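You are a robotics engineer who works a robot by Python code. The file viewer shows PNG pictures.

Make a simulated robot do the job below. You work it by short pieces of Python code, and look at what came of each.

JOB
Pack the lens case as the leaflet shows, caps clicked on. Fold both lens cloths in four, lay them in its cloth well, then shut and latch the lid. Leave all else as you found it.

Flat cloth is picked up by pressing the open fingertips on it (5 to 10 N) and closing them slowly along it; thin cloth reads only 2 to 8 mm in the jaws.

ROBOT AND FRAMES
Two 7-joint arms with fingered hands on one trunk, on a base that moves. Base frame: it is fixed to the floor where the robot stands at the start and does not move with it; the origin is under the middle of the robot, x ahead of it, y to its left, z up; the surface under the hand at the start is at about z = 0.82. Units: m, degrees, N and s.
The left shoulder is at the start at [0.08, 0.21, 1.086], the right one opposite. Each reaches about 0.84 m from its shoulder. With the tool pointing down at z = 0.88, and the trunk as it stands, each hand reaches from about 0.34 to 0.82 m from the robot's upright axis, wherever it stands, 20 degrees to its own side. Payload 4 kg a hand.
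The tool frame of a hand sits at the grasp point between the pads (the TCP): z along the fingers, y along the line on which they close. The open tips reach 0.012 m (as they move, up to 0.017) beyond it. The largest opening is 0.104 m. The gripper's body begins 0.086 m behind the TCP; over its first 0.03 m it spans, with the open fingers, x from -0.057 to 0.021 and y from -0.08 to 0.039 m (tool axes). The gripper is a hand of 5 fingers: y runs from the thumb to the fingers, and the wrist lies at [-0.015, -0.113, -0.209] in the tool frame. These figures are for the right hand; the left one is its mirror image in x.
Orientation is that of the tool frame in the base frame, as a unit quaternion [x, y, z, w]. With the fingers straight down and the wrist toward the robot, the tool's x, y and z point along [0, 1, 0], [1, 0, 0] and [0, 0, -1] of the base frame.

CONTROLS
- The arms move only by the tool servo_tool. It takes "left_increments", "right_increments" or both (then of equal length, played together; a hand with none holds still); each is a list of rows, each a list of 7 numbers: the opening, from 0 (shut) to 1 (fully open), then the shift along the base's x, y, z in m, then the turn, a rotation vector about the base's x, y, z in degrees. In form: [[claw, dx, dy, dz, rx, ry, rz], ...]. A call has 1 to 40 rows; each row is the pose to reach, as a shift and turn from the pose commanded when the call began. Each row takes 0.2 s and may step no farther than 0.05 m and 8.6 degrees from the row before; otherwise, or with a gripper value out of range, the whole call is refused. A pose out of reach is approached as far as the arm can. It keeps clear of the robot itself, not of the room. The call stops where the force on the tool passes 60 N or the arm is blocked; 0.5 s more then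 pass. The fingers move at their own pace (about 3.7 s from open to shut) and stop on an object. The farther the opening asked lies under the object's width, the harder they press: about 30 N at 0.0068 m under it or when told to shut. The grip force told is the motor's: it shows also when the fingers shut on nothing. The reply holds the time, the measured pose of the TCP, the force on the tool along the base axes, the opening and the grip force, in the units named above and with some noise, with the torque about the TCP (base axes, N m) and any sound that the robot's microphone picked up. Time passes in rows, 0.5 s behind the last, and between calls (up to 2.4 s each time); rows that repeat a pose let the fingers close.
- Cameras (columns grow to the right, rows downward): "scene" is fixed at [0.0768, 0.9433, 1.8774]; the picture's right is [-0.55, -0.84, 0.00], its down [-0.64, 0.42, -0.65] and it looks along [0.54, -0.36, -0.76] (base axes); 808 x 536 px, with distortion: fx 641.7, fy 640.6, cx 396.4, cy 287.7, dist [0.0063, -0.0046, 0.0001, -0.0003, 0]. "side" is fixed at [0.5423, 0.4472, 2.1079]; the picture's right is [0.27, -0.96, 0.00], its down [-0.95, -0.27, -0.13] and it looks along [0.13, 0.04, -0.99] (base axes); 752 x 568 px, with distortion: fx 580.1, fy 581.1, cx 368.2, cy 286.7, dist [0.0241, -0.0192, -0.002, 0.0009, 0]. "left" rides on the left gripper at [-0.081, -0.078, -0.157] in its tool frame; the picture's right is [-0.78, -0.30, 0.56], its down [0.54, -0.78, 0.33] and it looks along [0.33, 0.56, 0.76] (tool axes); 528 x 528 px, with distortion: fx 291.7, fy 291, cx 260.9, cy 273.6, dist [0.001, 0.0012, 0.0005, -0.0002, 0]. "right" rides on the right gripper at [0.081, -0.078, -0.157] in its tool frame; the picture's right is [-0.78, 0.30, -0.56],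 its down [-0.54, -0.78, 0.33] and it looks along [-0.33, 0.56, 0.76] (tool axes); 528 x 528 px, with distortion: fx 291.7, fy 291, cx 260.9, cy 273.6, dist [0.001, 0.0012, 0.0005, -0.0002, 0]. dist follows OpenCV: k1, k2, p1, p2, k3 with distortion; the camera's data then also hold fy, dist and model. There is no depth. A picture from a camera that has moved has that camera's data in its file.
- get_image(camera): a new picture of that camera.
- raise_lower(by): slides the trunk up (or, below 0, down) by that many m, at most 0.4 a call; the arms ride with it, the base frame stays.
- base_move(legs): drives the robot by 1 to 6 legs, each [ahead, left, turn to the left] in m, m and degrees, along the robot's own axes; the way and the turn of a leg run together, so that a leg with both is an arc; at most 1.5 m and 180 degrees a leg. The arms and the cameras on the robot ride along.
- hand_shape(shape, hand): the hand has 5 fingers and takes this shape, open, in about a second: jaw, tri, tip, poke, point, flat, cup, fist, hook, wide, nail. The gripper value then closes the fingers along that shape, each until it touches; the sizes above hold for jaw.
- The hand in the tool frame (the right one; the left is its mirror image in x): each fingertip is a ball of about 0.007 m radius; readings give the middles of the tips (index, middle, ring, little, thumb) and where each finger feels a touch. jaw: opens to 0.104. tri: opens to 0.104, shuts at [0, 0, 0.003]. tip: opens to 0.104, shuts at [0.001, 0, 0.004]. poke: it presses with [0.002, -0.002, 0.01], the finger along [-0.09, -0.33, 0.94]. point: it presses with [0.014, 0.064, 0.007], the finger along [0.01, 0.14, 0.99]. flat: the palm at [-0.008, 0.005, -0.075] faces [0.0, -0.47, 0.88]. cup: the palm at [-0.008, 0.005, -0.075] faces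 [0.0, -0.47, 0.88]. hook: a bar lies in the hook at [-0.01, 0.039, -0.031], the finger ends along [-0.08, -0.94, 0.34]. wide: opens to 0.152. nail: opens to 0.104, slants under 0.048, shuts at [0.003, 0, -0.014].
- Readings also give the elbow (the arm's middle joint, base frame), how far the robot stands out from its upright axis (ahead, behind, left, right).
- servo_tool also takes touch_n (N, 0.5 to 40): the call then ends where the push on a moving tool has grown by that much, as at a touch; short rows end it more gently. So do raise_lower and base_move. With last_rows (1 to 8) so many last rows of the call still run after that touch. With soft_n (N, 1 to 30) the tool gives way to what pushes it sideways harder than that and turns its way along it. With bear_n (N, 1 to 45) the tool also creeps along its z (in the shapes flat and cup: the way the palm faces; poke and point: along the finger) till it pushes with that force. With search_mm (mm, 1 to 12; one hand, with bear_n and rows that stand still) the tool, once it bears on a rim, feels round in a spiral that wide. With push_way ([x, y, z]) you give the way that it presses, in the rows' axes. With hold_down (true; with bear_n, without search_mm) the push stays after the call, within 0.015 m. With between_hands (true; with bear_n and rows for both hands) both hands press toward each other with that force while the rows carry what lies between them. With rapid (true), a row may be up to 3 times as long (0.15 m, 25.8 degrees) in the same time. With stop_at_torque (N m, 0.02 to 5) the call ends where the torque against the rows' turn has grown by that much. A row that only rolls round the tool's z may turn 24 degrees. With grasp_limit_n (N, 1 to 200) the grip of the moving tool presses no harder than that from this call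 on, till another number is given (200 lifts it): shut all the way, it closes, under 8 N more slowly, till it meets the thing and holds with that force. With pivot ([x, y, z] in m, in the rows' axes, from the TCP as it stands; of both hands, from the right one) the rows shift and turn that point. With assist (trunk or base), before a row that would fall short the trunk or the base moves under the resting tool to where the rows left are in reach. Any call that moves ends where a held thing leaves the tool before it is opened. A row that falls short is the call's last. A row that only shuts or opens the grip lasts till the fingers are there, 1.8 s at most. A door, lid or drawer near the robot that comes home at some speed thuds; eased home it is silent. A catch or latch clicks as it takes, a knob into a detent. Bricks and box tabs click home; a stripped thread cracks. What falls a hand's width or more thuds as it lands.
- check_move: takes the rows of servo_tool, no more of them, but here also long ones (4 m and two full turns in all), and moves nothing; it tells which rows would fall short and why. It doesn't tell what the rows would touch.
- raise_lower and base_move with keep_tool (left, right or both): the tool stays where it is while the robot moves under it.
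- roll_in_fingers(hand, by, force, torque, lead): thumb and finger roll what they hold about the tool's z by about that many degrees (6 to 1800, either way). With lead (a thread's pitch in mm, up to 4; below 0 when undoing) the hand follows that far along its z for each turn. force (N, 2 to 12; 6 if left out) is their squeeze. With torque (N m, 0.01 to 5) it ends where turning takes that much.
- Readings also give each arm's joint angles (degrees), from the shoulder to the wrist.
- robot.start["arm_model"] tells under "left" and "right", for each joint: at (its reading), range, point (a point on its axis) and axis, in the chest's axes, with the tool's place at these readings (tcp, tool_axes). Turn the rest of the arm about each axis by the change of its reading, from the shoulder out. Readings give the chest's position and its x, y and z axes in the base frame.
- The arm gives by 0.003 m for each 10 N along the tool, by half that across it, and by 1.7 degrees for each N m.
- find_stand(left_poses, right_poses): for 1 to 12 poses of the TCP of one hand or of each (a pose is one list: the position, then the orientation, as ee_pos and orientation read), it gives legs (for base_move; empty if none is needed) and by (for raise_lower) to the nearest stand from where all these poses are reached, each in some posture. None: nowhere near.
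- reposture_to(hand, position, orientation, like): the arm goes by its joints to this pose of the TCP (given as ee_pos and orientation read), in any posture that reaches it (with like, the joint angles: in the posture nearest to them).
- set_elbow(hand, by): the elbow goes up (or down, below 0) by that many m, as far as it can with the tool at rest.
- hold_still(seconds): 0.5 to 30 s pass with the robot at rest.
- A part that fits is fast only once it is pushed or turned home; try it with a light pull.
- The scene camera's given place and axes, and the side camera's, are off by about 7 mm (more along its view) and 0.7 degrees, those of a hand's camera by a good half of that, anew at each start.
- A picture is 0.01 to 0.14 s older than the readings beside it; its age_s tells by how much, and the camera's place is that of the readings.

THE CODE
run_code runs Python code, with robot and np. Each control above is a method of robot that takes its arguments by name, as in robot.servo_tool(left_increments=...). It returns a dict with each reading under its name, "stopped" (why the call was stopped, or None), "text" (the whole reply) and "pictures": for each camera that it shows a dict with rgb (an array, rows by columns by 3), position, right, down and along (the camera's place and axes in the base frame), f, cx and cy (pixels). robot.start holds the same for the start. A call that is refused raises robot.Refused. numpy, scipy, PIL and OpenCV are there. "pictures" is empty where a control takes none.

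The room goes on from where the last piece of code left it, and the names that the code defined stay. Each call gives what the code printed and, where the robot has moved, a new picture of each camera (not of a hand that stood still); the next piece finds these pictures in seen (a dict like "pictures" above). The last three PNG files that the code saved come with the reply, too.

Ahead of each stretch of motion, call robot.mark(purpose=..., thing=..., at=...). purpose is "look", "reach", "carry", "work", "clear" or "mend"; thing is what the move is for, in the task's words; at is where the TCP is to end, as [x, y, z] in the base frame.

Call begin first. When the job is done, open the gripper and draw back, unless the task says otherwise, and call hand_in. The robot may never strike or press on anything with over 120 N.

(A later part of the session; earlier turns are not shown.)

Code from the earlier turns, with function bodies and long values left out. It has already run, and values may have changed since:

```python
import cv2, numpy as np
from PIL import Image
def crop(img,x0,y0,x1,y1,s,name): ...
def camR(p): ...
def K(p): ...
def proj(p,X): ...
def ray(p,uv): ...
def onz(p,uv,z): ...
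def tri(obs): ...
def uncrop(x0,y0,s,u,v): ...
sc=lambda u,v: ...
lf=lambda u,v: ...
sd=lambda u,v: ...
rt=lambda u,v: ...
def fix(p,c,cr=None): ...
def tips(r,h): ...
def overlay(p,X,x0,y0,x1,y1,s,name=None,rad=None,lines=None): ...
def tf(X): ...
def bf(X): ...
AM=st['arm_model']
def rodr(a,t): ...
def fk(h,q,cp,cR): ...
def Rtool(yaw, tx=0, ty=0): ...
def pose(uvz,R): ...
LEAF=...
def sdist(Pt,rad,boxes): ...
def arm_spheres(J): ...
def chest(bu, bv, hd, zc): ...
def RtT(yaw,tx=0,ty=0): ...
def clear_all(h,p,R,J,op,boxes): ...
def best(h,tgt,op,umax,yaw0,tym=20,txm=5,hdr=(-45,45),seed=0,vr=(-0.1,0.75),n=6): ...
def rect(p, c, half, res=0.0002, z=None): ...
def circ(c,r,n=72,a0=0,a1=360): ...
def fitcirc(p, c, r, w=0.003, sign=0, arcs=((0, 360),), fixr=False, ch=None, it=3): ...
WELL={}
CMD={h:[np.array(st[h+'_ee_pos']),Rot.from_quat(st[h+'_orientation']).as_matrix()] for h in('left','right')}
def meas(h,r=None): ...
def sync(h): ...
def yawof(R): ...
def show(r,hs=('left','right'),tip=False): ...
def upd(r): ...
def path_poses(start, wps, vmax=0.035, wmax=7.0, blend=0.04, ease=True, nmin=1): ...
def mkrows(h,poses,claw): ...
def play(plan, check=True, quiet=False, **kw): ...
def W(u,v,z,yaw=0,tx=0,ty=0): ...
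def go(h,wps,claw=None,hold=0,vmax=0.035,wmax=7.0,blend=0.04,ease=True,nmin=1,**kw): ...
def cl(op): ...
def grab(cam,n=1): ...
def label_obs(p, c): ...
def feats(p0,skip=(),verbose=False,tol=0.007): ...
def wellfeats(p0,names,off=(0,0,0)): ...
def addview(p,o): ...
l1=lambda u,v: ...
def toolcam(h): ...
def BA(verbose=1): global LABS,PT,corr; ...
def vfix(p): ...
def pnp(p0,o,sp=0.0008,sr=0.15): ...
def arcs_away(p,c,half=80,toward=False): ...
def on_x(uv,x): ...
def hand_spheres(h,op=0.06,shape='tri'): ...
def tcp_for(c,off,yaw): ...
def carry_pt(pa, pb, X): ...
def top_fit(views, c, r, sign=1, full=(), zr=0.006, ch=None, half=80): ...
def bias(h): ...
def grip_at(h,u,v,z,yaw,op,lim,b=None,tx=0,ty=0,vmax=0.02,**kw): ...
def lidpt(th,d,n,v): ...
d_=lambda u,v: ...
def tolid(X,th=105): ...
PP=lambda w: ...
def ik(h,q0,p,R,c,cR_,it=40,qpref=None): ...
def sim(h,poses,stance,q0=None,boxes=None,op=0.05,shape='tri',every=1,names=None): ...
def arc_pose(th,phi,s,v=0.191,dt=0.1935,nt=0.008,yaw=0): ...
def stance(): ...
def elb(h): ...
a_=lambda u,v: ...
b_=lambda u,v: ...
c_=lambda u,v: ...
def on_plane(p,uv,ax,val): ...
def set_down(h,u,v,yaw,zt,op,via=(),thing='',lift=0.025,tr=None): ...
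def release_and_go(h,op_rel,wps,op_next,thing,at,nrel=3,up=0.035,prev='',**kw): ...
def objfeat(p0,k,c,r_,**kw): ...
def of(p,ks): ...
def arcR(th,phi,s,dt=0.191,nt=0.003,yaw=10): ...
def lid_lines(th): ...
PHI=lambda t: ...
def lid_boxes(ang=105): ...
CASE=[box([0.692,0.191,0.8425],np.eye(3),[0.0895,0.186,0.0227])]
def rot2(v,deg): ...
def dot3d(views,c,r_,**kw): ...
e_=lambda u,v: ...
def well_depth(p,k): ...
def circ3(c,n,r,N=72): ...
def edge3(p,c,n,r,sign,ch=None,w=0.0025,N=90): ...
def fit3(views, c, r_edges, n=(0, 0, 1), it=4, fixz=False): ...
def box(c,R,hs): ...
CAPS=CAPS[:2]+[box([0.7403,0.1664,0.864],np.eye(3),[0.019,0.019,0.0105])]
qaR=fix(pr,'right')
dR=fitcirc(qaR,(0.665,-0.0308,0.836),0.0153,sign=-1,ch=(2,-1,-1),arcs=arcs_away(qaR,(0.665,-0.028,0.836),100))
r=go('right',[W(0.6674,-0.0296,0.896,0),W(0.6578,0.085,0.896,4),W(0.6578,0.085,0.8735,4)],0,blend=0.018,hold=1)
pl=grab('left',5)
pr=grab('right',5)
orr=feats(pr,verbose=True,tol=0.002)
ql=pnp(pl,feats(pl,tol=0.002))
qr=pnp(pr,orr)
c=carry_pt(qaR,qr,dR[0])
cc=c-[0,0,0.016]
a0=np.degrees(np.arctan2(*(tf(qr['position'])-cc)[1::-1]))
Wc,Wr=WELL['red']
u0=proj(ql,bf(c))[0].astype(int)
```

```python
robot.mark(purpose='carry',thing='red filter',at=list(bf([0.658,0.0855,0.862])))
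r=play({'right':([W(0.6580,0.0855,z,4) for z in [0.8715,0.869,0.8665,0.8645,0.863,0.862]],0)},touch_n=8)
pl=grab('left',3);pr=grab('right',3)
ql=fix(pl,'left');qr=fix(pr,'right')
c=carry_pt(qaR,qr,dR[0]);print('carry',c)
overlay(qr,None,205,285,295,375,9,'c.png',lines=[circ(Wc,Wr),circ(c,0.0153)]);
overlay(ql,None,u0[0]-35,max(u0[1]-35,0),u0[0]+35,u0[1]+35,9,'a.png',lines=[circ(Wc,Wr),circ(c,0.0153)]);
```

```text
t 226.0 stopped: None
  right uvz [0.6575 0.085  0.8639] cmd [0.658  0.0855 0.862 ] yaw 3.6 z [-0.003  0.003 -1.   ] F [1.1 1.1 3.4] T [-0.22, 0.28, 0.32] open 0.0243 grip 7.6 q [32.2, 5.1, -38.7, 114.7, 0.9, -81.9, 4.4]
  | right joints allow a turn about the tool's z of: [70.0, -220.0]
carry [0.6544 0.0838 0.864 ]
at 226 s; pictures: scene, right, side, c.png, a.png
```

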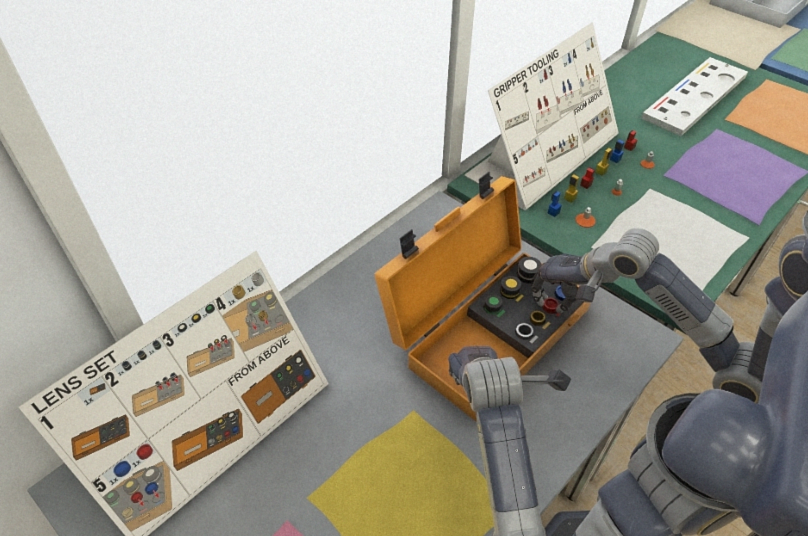

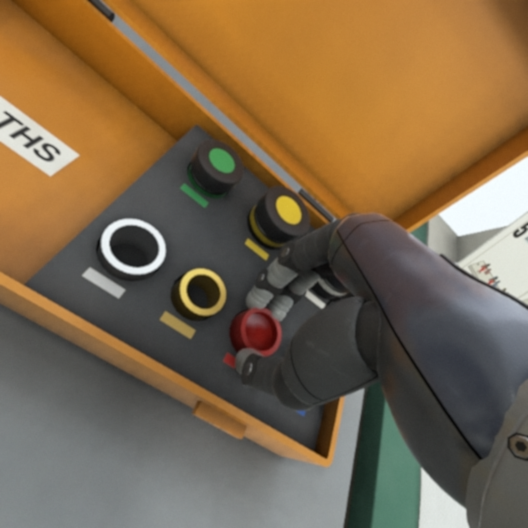

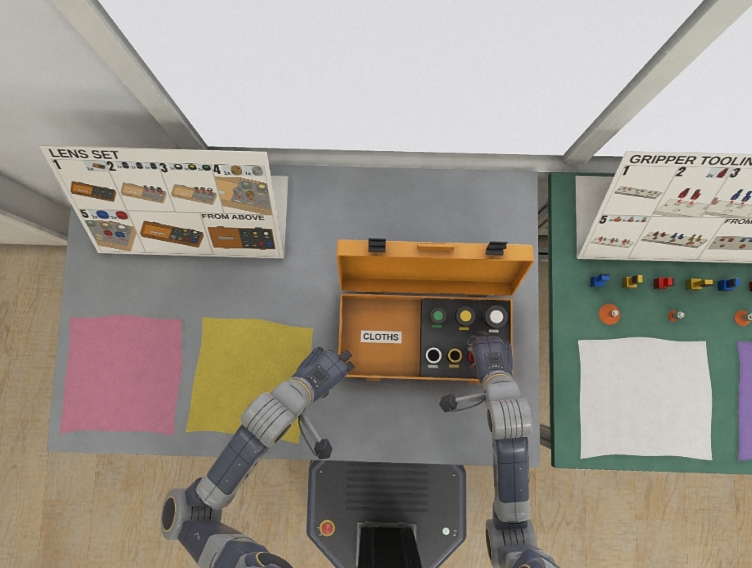

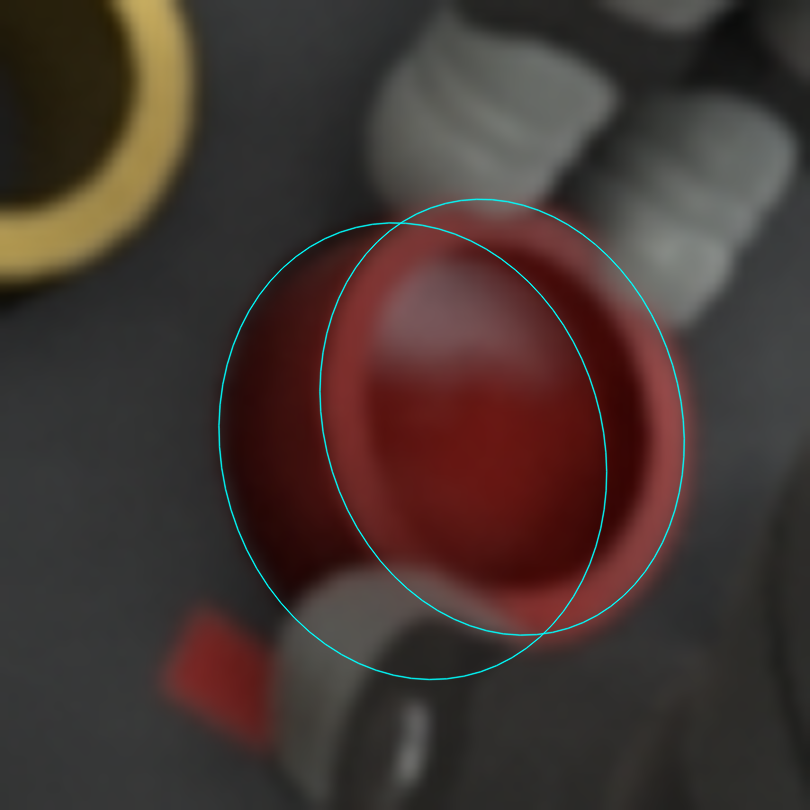

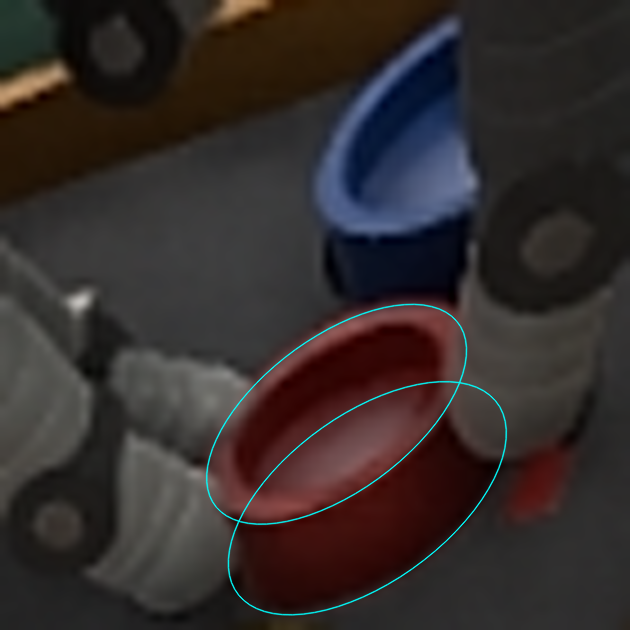

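```python
ps=grab('side',6);qs=fix(ps,'side')
pl=grab('left',6);ql=fix(pl,'left')
crop(ps['rgb'],40,295,340,455,4,'a.png')
crop(pl['rgb'],140,370,500,528,3,'b.png')
pc=grab('scene',6);crop(pc['rgb'],260,395,540,536,4,'c.png')
```

```text
at 226 s; pictures: a.png, b.png, c.png
```

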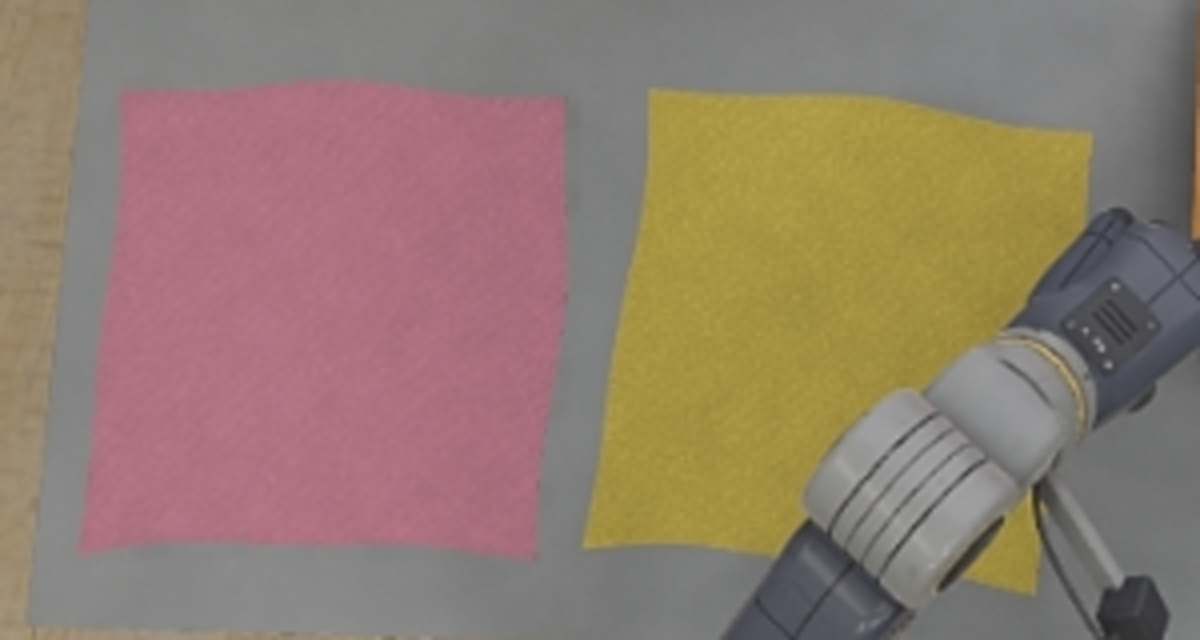

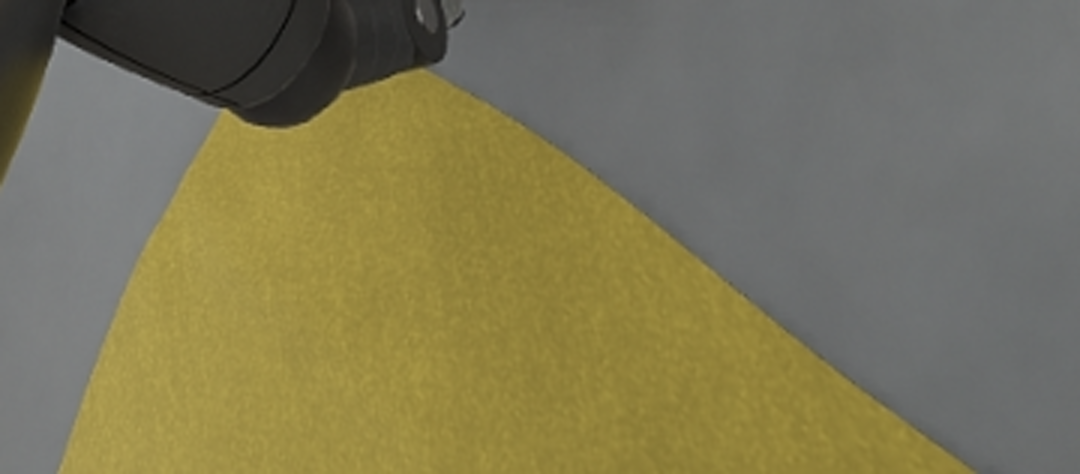

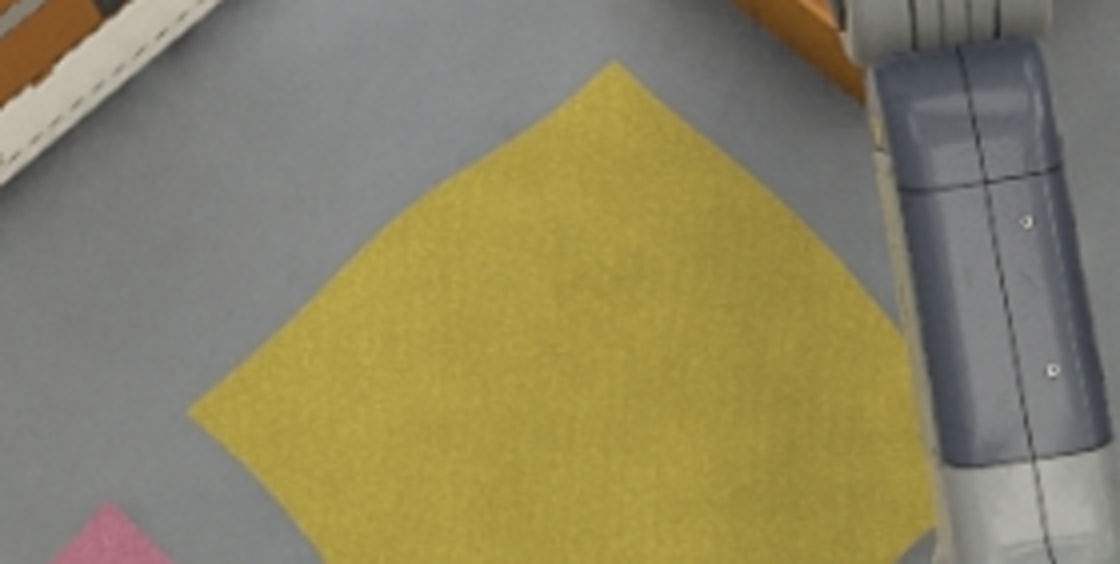

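```python
def topview(q,u0,u1,v0,v1,z=0.821,res=0.0005):
    uu,vv=np.meshgrid(np.arange(u1,u0,-res),np.arange(v1,v0,-res),indexing='ij')
    P=bf(np.stack([uu.ravel(),vv.ravel(),np.full(uu.size,z)],1))
    uv=proj(q,P).reshape(uu.shape+(2,)).astype(np.float32)
    dep=((P-q['position'])@q['along']).reshape(uu.shape);uv[dep<0.02]=-100
    return cv2.remap(q['rgb'],uv[...,0],uv[...,1],cv2.INTER_CUBIC)
def gridview(q,u0,u1,v0,v1,name,z=0.821,res=0.0005,step=0.05,pts=()):
    im=topview(q,u0,u1,v0,v1,z,res).copy();ov=im.copy()
    for u in np.arange(np.ceil(u0/step)*step,u1,step):
        y=int(round((u1-u)/res));cv2.line(ov,(0,y),(im.shape[1],y),(255,255,255),1)
    for v in np.arange(np.ceil(v0/step)*step,v1,step):
        x=int(round((v1-v)/res));cv2.line(ov,(x,0),(x,im.shape[0]),(255,255,255),1)
    im=cv2.addWeighted(im,0.7,ov,0.3,0)
    for u in np.arange(np.ceil(u0/step)*step,u1,step): cv2.putText(im,'%.2f'%u,(2,int((u1-u)/res)-2),0,0.4,(0,255,255),1)
    for v in np.arange(np.ceil(v0/step)*step,v1,step): cv2.putText(im,'%.2f'%v,(int((v1-v)/res)+2,12),0,0.4,(0,255,255),1)
    for p in pts: cv2.circle(im,(int(round((v1-p[1])/res)),int(round((u1-p[0])/res))),3,(255,0,0),-1)
    if name: Image.fromarray(im).save(name)
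    return im
gridview(qs,0.40,0.78,0.36,1.03,'a.png',res=0.0006);
for st in [(0.10,0.70,0,1.2107),(0.13,0.68,0,1.2107)]:
    print('stance',st)
    PR=[W(0.68,0.465,0.83,20),W(0.6,0.465,0.93,20),W(0.48,0.475,0.835,20,-20),W(0.69,0.75,0.83,20),W(0.49,0.75,0.835,20,-20),W(0.53,0.96,0.83,90),W(0.53,0.75,0.83,90),W(0.53,0.68,0.83,90),W(0.53,0.47,0.83,90),W(0.69,0.33,0.95,90),W(0.69,0.24,0.85,90)]
    _=sim('right',PR,st,boxes=CASE+lid_boxes(105)+LEAF,op=0.04)
    PL=[W(0.70,0.67,0.83,-20),W(0.5,0.685,0.835,-20,-20),W(0.69,0.96,0.83,-20),W(0.49,0.96,0.835,-20,-20),W(0.53,0.75,0.83,-90),W(0.53,0.96,0.83,-90),W(0.53,0.47,0.83,-90)]
    _=sim('left',PL,st,boxes=CASE+lid_boxes(105)+LEAF,op=0.04)
print(AM['right']['lo'],AM['right']['hi'])
```

```text
stance (0.1, 0.7, 0, 1.2107)
0 [0.68  0.465 0.83 ] q [ 34.  32. -35.  77.  30. -69. -19.] err 0.000 elbow [0.29 0.4  0.95] wrist [0.58 0.41 1.04] clr 0.041 at [-0.04   0.    -0.042]
1 [0.6   0.465 0.93 ] q [ 42.  30. -36. 104.  31. -91. -13.] err 0.000 elbow [0.27 0.39 0.94] wrist [0.5  0.41 1.14] clr 0.096 at [ 0.    -0.028  0.003]
2 [0.48  0.475 0.835] q [ 59. -24. -18. 118.  45. -71. -69.] err 0.000 elbow [0.1  0.6  0.94] wrist [0.32 0.4  0.99] clr 0.108 at [-0.04   0.022 -0.035]
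3 [0.69 0.75 0.83] q [  1.  49. -59.  62.  22. -61.  33.] err 0.000 elbow [0.4  0.47 1.01] wrist [0.59 0.7  1.04] clr 0.125 at [-0.009  0.043 -0.033]
4 [0.49  0.75  0.835] q [ 27. -18. -64. 107. -33. -44.  19.] err 0.000 elbow [0.08 0.52 0.93] wrist [0.33 0.67 0.99] clr 0.333 at [-0.04   0.018 -0.074]
5 [0.53 0.96 0.83] q [-23.  61. -66.  44.  74. -52. -35.] err 0.000 elbow [0.42 0.57 1.06] wrist [0.55 0.85 1.04] clr 0.269 at arm4
6 [0.53 0.75 0.83] q [ 21.  47. -75.  80.  69. -66. -42.] err 0.000 elbow [0.37 0.39 1.  ] wrist [0.55 0.64 1.04] clr 0.201 at arm7
7 [0.53 0.68 0.83] q [ 35.  45. -78.  86.  72. -71. -50.] err 0.000 elbow [0.34 0.35 1.  ] wrist [0.55 0.57 1.04] clr 0.188 at arm9
8 [0.53 0.47 0.83] q [ 65.  49. -80.  82.  85. -84. -78.] err 0.000 elbow [0.26 0.28 1.01] wrist [0.55 0.36 1.04] clr 0.077 at [ 0.002 -0.041 -0.06 ]
9 [0.69 0.33 0.95] q [  31.   83.  -63.    8.   97. -101. -111.] err 0.000 elbow [0.42 0.32 1.17] wrist [0.71 0.22 1.16] clr 0.073 at [-0.04   0.022 -0.035]
10 [0.69 0.24 0.85] q [  17.   85.  -64.    2.   94. -100. -147.] err 0.209 elbow [0.46 0.39 1.17] wrist [0.75 0.33 1.16] clr -0.026 at [0.009 0.027 0.004]
0 [0.7  0.67 0.83] q [  6.  51. -63.  63.  26. -59.  31.] err 0.000 elbow [0.4  0.95 1.02] wrist [0.6  0.72 1.04] clr 0.116 at [ 0.009  0.043 -0.033]
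1 [0.5   0.685 0.835] q [  60.   26. -123.  111.  -25.  -60.   59.] err 0.000 elbow [0.23 1.04 0.95] wrist [0.34 0.76 0.99] clr 0.290 at [-0.009  0.043 -0.033]
2 [0.69 0.96 0.83] q [  53.   71. -102.   73.   71.  -37.    7.] err 0.000 elbow [0.33 1.15 1.12] wrist [0.59 1.01 1.04] clr 0.128 at [ 0.009  0.043 -0.033]
3 [0.49  0.96  0.835] q [ 107.   65. -132.  114.   25.  -11.   23.] err 0.006 elbow [0.08 1.17 1.09] wrist [0.33 1.03 0.99] clr 0.337 at [ 0.009  0.035 -0.012]
4 [0.53 0.75 0.83] q [  17.  102. -147.   87.   13.   23.   70.] err 0.005 elbow [0.45 1.   1.29] wrist [0.55 0.86 1.04] clr 0.284 at [ 0.04   0.018 -0.074]
5 [0.53 0.96 0.83] q [  53.   94. -136.   79.  -21.   47.   71.] err 0.000 elbow [0.35 1.15 1.25] wrist [0.54 1.07 1.04] clr 0.285 at [ 0.04   0.022 -0.035]
6 [0.53 0.47 0.83] q [ -22.   89. -136.   53.  -21.   25.  125.] err 0.000 elbow [0.46 0.81 1.22] wrist [0.54 0.58 1.04] clr 0.067 at [ 0.04   0.022 -0.035]
stance (0.13, 0.68, 0, 1.2107)
0 [0.68  0.465 0.83 ] q [ 35.  26. -36.  86.  26. -71. -17.] err 0.000 elbow [0.3  0.39 0.93] wrist [0.58 0.41 1.04] clr 0.041 at [-0.04   0.    -0.042]
1 [0.6   0.465 0.93 ] q [ 42.  25. -37. 111.  28. -94. -11.] err 0.000 elbow [0.28 0.39 0.93] wrist [0.5  0.41 1.14] clr 0.096 at [ 0.    -0.028  0.003]
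2 [0.48  0.475 0.835] q [ 54. -32. -13. 122.  47. -69. -74.] err 0.000 elbow [0.1  0.61 0.97] wrist [0.32 0.4  0.99] clr 0.108 at [-0.04   0.022 -0.035]
3 [0.69 0.75 0.83] q [ 107.  -57. -100.   68.  -42.  -52.  -24.] err 0.055 elbow [0.26 0.71 1.05] wrist [0.56 0.73 1.04] clr 0.125 at [-0.009  0.043 -0.033]
4 [0.49  0.75  0.835] q [ 42. -43. -64. 107. -34. -29.  -5.] err 0.000 elbow [0.04 0.59 1.  ] wrist [0.33 0.67 0.99] clr 0.333 at [-0.04   0.018 -0.074]
5 [0.53 0.96 0.83] q [ 107.  -61. -111.   47.  -20.  -69.  -70.] err 0.018 elbow [0.27 0.72 1.06] wrist [0.53 0.86 1.04] clr 0.288 at [-0.04   0.    -0.042]
6 [0.53 0.75 0.83] q [106. -48. -99.  85. -10. -97. -93.] err 0.000 elbow [0.25 0.69 1.01] wrist [0.55 0.64 1.04] clr 0.266 at [-0.015 -0.113 -0.209]
7 [0.53 0.68 0.83] q [ 107.  -47.  -94.   91.  -11. -105. -103.] err 0.028 elbow [0.25 0.68 1.  ] wrist [0.54 0.59 1.04] clr 0.212 at [-0.015 -0.113 -0.209]
8 [0.53 0.47 0.83] q [ 107.  -42.  -90.  100.  -15. -115. -137.] err 0.160 elbow [0.25 0.67 0.99] wrist [0.51 0.53 1.04] clr 0.077 at [ 0.002 -0.041 -0.06 ]
9 [0.69 0.33 0.95] q [ 107.  -66.  -95.   92.  -60. -115. -172.] err 0.372 elbow [0.27 0.74 1.09] wrist [0.55 0.63 1.13] clr 0.073 at [-0.04   0.022 -0.035]
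10 [0.69 0.24 0.85] q [ 107.  -58.  -92.   90.  -54. -115. -172.] err 0.442 elbow [0.26 0.72 1.05] wrist [0.55 0.62 1.07] clr -0.026 at [0.009 0.027 0.004]
0 [0.7  0.67 0.83] q [ 13.  46. -65.  73.  23. -63.  31.] err 0.000 elbow [0.41 0.95 1.  ] wrist [0.6  0.72 1.04] clr 0.116 at [ 0.009  0.043 -0.033]
1 [0.5   0.685 0.835] q [  63.   33. -134.  116.  -28.  -63.   69.] err 0.000 elbow [0.27 1.05 0.97] wrist [0.34 0.76 0.99] clr 0.290 at [-0.009  0.043 -0.033]
2 [0.69 0.96 0.83] q [  53.   87. -124.   79.   84.  -19.   14.] err 0.000 elbow [0.37 1.14 1.21] wrist [0.59 1.01 1.04] clr 0.128 at [ 0.009  0.043 -0.033]
3 [0.49  0.96  0.835] q [ 107.   71. -137.  115.   18.   -4.   32.] err 0.027 elbow [0.11 1.16 1.13] wrist [0.34 1.02 0.99] clr 0.337 at [ 0.009  0.035 -0.012]
4 [0.53 0.75 0.83] q [  22.  102. -147.   94.   13.   20.   66.] err 0.003 elbow [0.47 1.01 1.29] wrist [0.55 0.86 1.04] clr 0.284 at [ 0.04   0.018 -0.074]
5 [0.53 0.96 0.83] q [  58.   96. -137.   83.  -22.   47.   68.] err 0.000 elbow [0.35 1.15 1.26] wrist [0.54 1.07 1.04] clr 0.285 at [ 0.04   0.022 -0.035]
6 [0.53 0.47 0.83] q [ -21.   94. -141.   64.  -14.   17.  122.] err 0.000 elbow [0.49 0.79 1.25] wrist [0.54 0.58 1.04] clr 0.067 at [ 0.04   0.022 -0.035]
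[-107.  -66. -147.    2. -164. -115. -172.] [107. 124. 147. 147. 164. 115. 172.]
at 226 s; pictures: a.png
```

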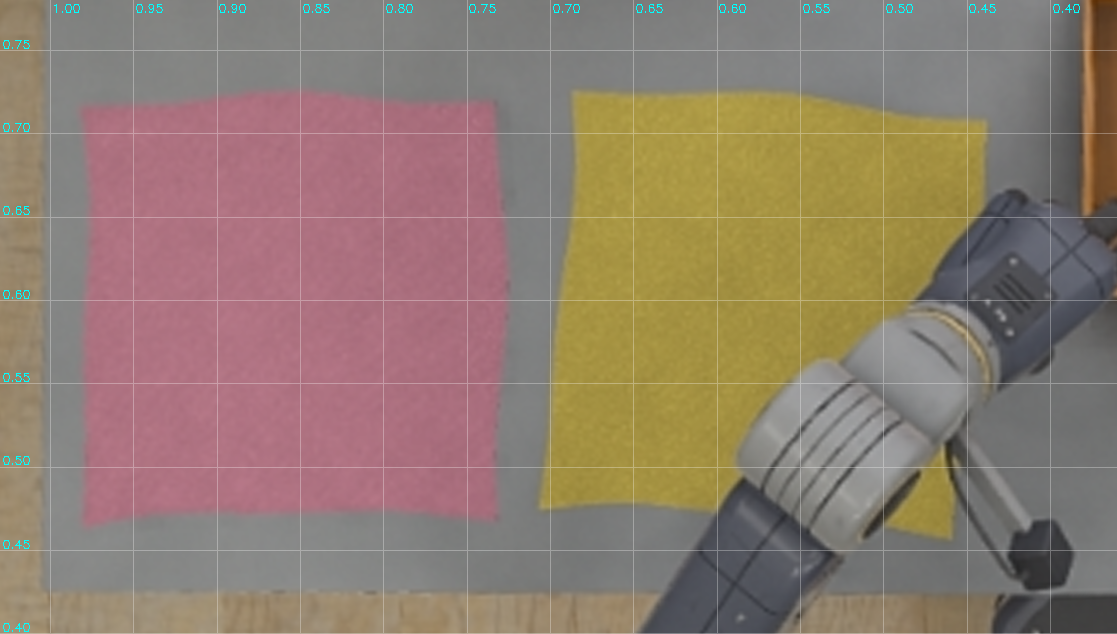

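```python
def emul(st,h,wps,start=None):
    s0=stance();d=bf([s0[0]-st[0],s0[1]-st[1],0])
    ps=[(p+d,R) for p,R in wps]
    t=robot.check_move(**{h+'_increments':mkrows(h,ps,0.3)})['text']
    return '\n'.join(l for l in t.split('\n') if 'fingertips' not in l)
for st in [(0.11,0.70),(0.14,0.70),(0.08,0.70)]:
    print(st)
    print('R1',emul(st,'right',[W(0.56,0.535,0.93,4),W(0.68,0.465,0.83,15),W(0.6,0.465,0.93,15),W(0.48,0.475,0.835,15,-25),W(0.6,0.6,0.9,15),W(0.69,0.755,0.83,20),W(0.6,0.755,0.93,20),W(0.49,0.755,0.835,20,-25),W(0.53,0.68,0.87,85),W(0.53,0.68,0.83,85),W(0.53,0.57,0.93,85),W(0.53,0.47,0.83,85,-20),W(0.53,0.56,0.83,85),W(0.53,0.56,1.0,60)]))
    print('L1',emul(st,'left',[W(0.51,0.835,0.93,-45),W(0.70,0.66,0.83,-25),W(0.6,0.67,0.93,-25),W(0.5,0.68,0.835,-25,-25),W(0.6,0.8,0.9,-20),W(0.69,0.955,0.83,-20),W(0.6,0.955,0.93,-20),W(0.49,0.955,0.835,-20,-25),W(0.53,0.76,0.87,-90),W(0.53,0.76,0.83,-90),W(0.53,0.86,0.93,-90),W(0.53,0.96,0.83,-90,-20),W(0.53,0.88,0.83,-90),W(0.53,0.88,1.0,-60)]))
    print('Rb',emul(st,'right',[W(0.56,0.535,0.93,4),W(0.68,0.465,0.83,15),W(0.56,0.465,1.05,15),W(0.5,0.475,0.93,15),W(0.6,0.47,0.835,15),W(0.69,0.755,0.83,20),W(0.56,0.755,1.05,20)]))
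    print('Lb',emul(st,'left',[W(0.51,0.835,0.93,-45),W(0.70,0.66,0.83,-25),W(0.56,0.67,1.05,-25),W(0.5,0.67,0.93,-25),W(0.6,0.67,0.835,-25),W(0.69,0.955,0.83,-20),W(0.56,0.955,1.05,-20)]))
```

```text
(0.11, 0.7)
R1 every row is in reach
L1 every row is in reach
Rb every row is in reach
Lb every row is in reach
(0.14, 0.7)
R1 every row is in reach
L1 every row is in reach
Rb every row is in reach
Lb every row is in reach
(0.08, 0.7)
R1 every row is in reach
L1 every row is in reach
Rb every row is in reach
Lb every row is in reach
at 226 s; pictures: scene, side
```

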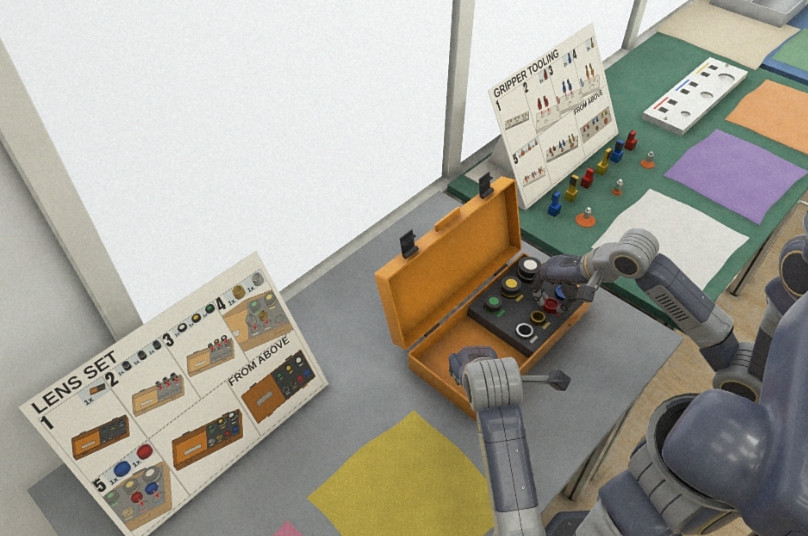

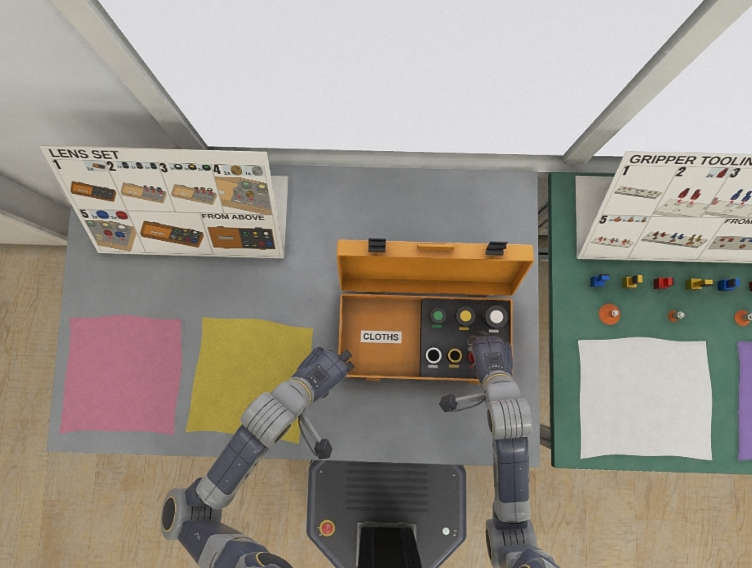

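```python
robot.mark(purpose='clear',thing='red filter',at=list(bf([0.655,0.07,0.925])))
p=tf(CMD['right'][0]);R0=CMD['right'][1]
ps_=[(bf(p+[0,0,0.002]),R0)]*3+[(bf(p+[0,0,0.009]),R0)]+path_poses((bf(p+[0,0,0.009]),R0),[W(0.658,0.0855,0.895,5),W(0.655,0.06,0.925,10)],blend=0.02)
r=play({'right':(ps_,cl(0.038))})
pl=grab('left',5);pr=grab('right',5);ps=grab('side',4)
ql=pnp(pl,feats(pl,tol=0.002));qr=pnp(pr,feats(pr,tol=0.002));qs=fix(ps,'side')
for k,r_,sg,ch in(('silver',0.0125,1,None),('brass',0.0105,1,None)):
    print(k,WELL[k][0]);fit3([ql,qr],np.r_[WELL[k][0][:2],0.8625],[(r_,sg,ch)])
for k,r_,ch in(('red',0.0153,(2,-1,-1)),('blue',0.018,(-1,-1,2))):
    print(k,WELL[k][0]);top_fit([ql,qr],np.r_[WELL[k][0][:2],0.8625],r_,sign=-1,ch=ch)
crop(pr['rgb'],60,160,360,460,3,'c.png');crop(pl['rgb'],240,0,440,190,4,'a.png')
```

```text
t 228.0 stopped: None
  right uvz [0.6545 0.0587 0.9255] cmd [0.655 0.06  0.925] yaw 9.6 z [-0.004  0.002 -1.   ] F [ 0.7  0.6 -1.5] T [-0.03, 0.03, -0.03] open 0.0384 grip 0.0 q [34.4, 15.5, -34.4, 120.1, 13.3, -95.5, -1.7]
  | right joints allow a turn about the tool's z of: [60.0, -210.0]
pnp 7 [ 0.5 -1.2  1. ] [ 0.1   0.07 -0.  ] cost 5.9
pnp 7 [-0.2  0.   0.3] [-0.05 -0.03 -0.01] cost 7.6
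silver [0.6544 0.1736 0.8521]
c [0.6547 0.1733 0.8613] tilt u,v deg [0.4 0.4] r [12.67 12.47] res 0.049
brass [0.6542 0.1286 0.8522]
c [0.6556 0.1276 0.8612] tilt u,v deg [0.3 0.5] r [10.79 10.43] res 0.049
red [0.6541 0.0837 0.8522]
top [0.6548 0.0831 0.8619] r [15.28 15.69] [[0.1, -0.0], [0.1, -0.1]]
blue [0.6539 0.0357 0.8522]
top [0.653  0.0362 0.862 ] r [17.76 18.81] [[0.4, -0.1], [0.2, -0.5]]
at 228 s; pictures: scene, right, side, c.png, a.png
```

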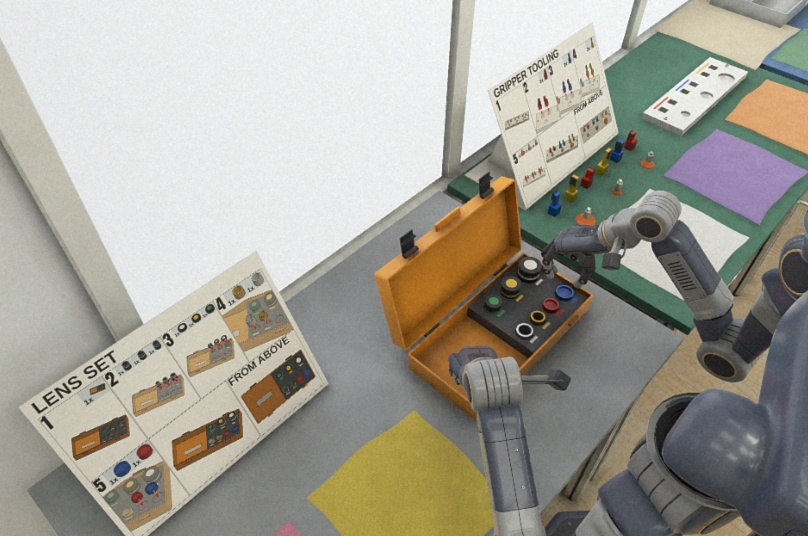

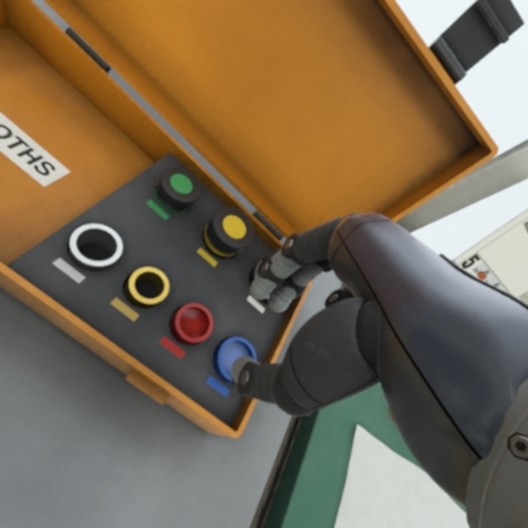

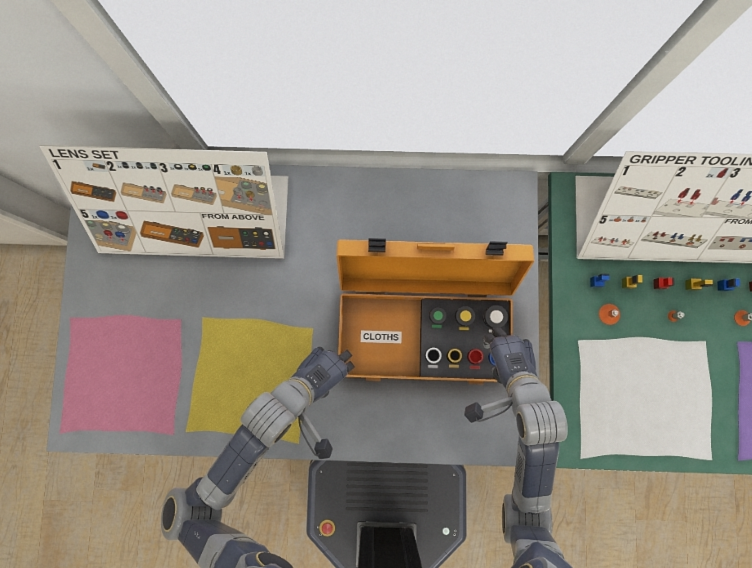

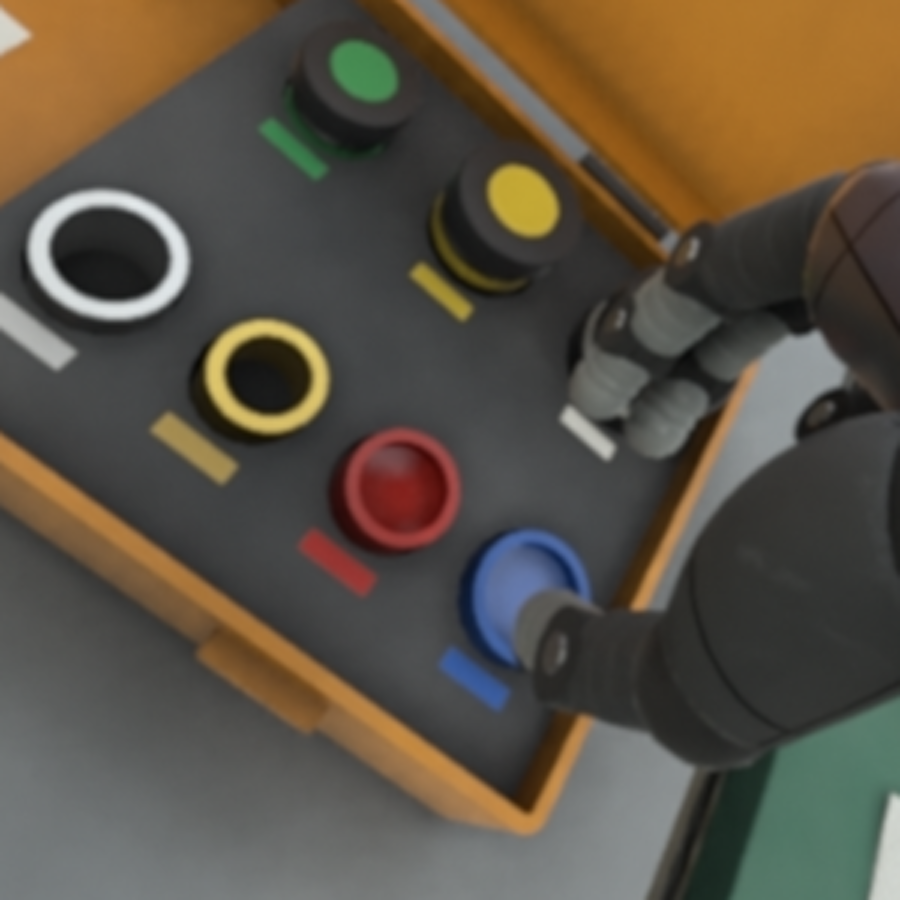

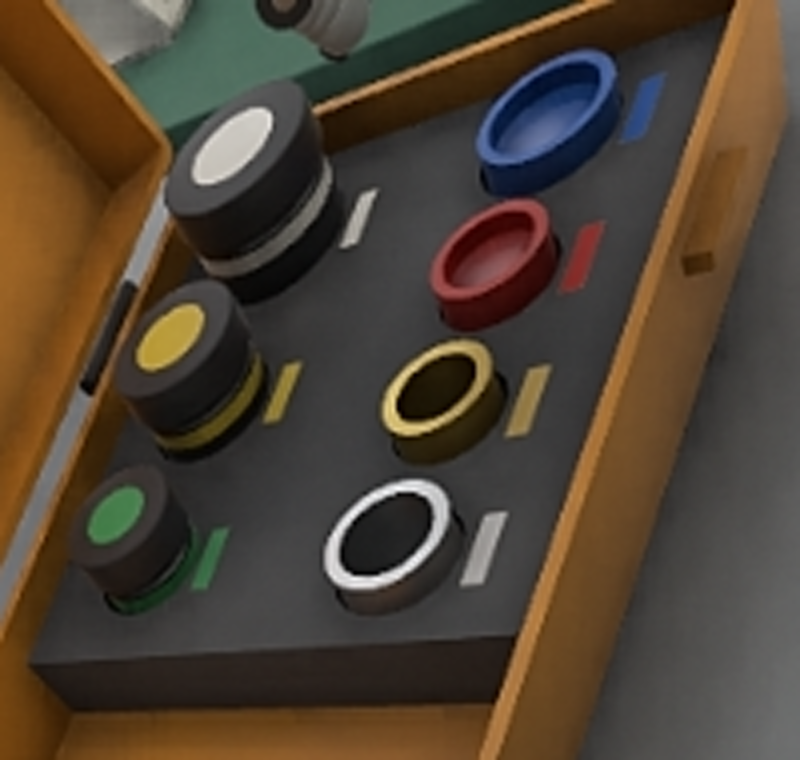

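```python
s0=stance();print(s0)
robot.mark(purpose='reach',thing='yellow lens cloth',at=list(bf([0.557,0.51,0.925])))
r=upd(robot.base_move(legs=[[0.11-s0[0],0.70-s0[1],0]]));sync('left');sync('right');show(r);print(stance())
ps=grab('side',5);qs=fix(ps,'side')
gridview(qs,0.40,0.78,0.36,1.03,'a.png',res=0.0006);
```

```text
(np.float64(0.21181843924509727), np.float64(0.24936364770305045), 0.1999999999999993, np.float64(1.2125))
t 230.9 stopped: None
  left uvz [0.51   0.8283 0.9294] cmd [0.51   0.8283 0.9294] yaw -45.4 z [ 0.003  0.005 -1.   ] F [-2.   1.1 -1.7] T [-0.04, -0.45, 0.07] open 0.0357 grip 0.1 q [66.3, 38.8, -79.4, 121.2, 50.0, -83.4, -7.2]
  right uvz [0.5513 0.5019 0.9245] cmd [0.5513 0.5019 0.9245] yaw 8.8 z [-0.007  0.005 -1.   ] F [-1.6 -0.  -0.7] T [0.05, -0.05, 0.1] open 0.0384 grip 0.1 q [34.4, 15.5, -34.3, 120.0, 13.3, -95.5, -1.5]
(np.float64(0.11085912192855839), np.float64(0.6963657911509072), -0.09999999999999964, np.float64(1.2125))
at 231 s; pictures: scene, right, left, side, a.png
```

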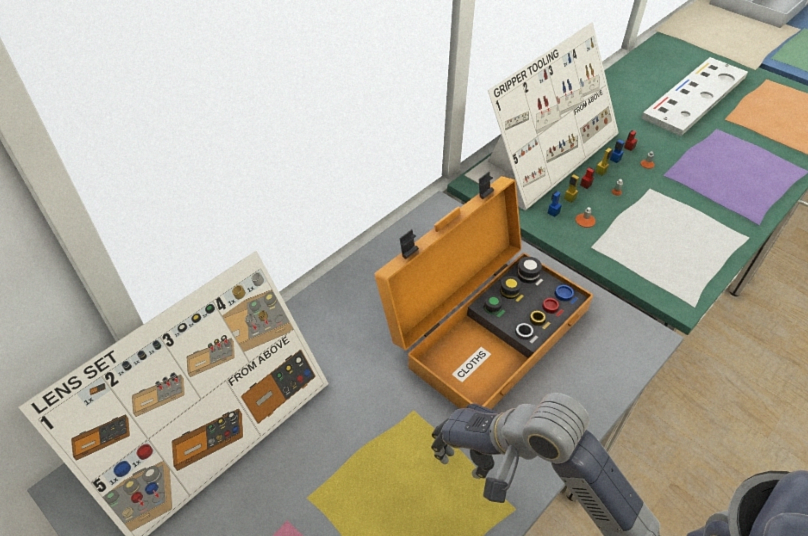

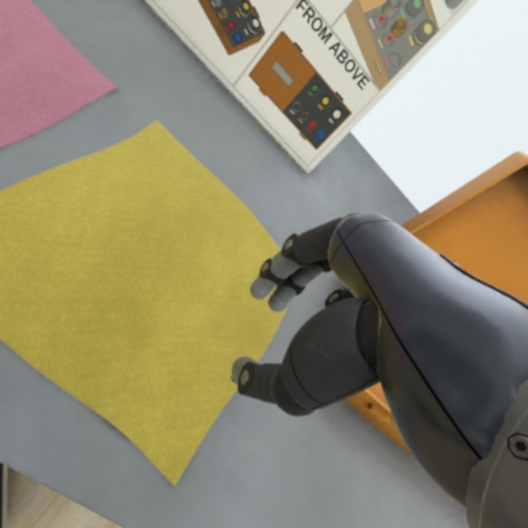

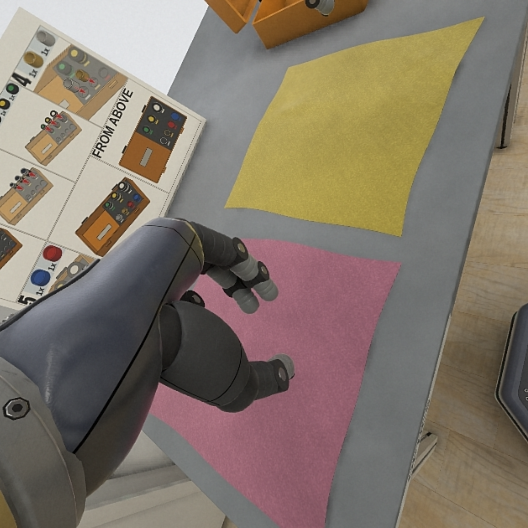

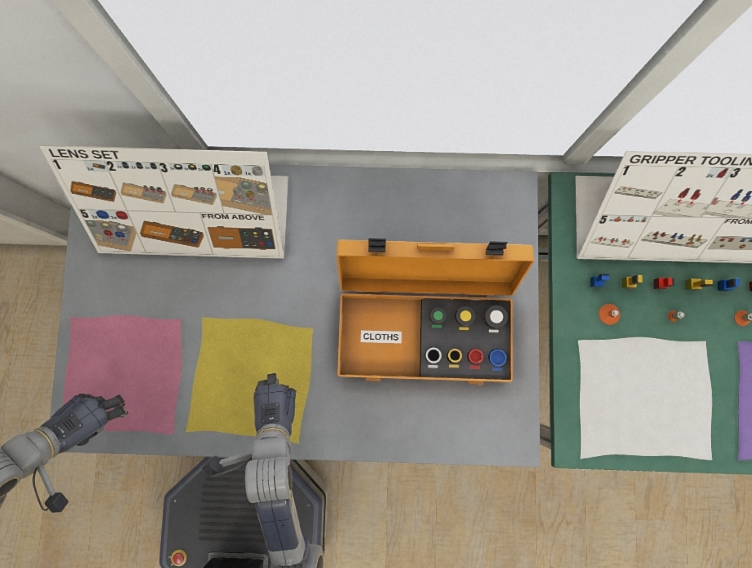

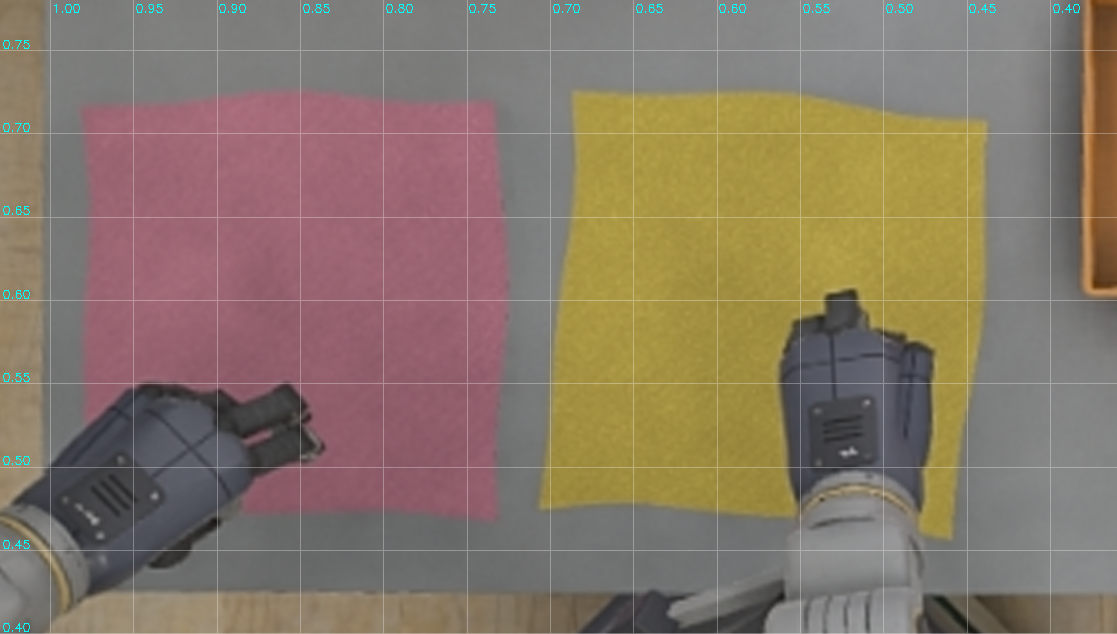

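```python
pl=grab('left',5);pr=grab('right',5);ql=fix(pl,'left');qr=fix(pr,'right')
YC=[(0.7076,0.4377),(0.725,0.684),(0.478,0.705),(0.457,0.458)];PC=[(0.715,0.730),(0.714,0.980),(0.466,0.978),(0.467,0.732)]
a=gridview(ql,0.40,0.78,0.38,0.80,None,res=0.0006,pts=YC+PC);b=gridview(qr,0.40,0.78,0.38,0.80,None,res=0.0006,pts=YC+PC)
Image.fromarray(np.concatenate([a,b],1)).save('a.png')
def enh(im,g=2.5):
    m=np.median(im.reshape(-1,3),0);return np.clip((im.astype(float)-m)*g+m,0,255).astype(np.uint8)
Image.fromarray(cv2.resize(enh(pl['rgb'][0:260,210:500]),None,fx=3.5,fy=3.5,interpolation=cv2.INTER_CUBIC)).save('b.png')
Image.fromarray(cv2.resize(enh(pr['rgb'][100:500,0:300]),None,fx=2.4,fy=2.4,interpolation=cv2.INTER_CUBIC)).save('c.png')
```

```text
at 231 s; pictures: a.png, b.png, c.png
```

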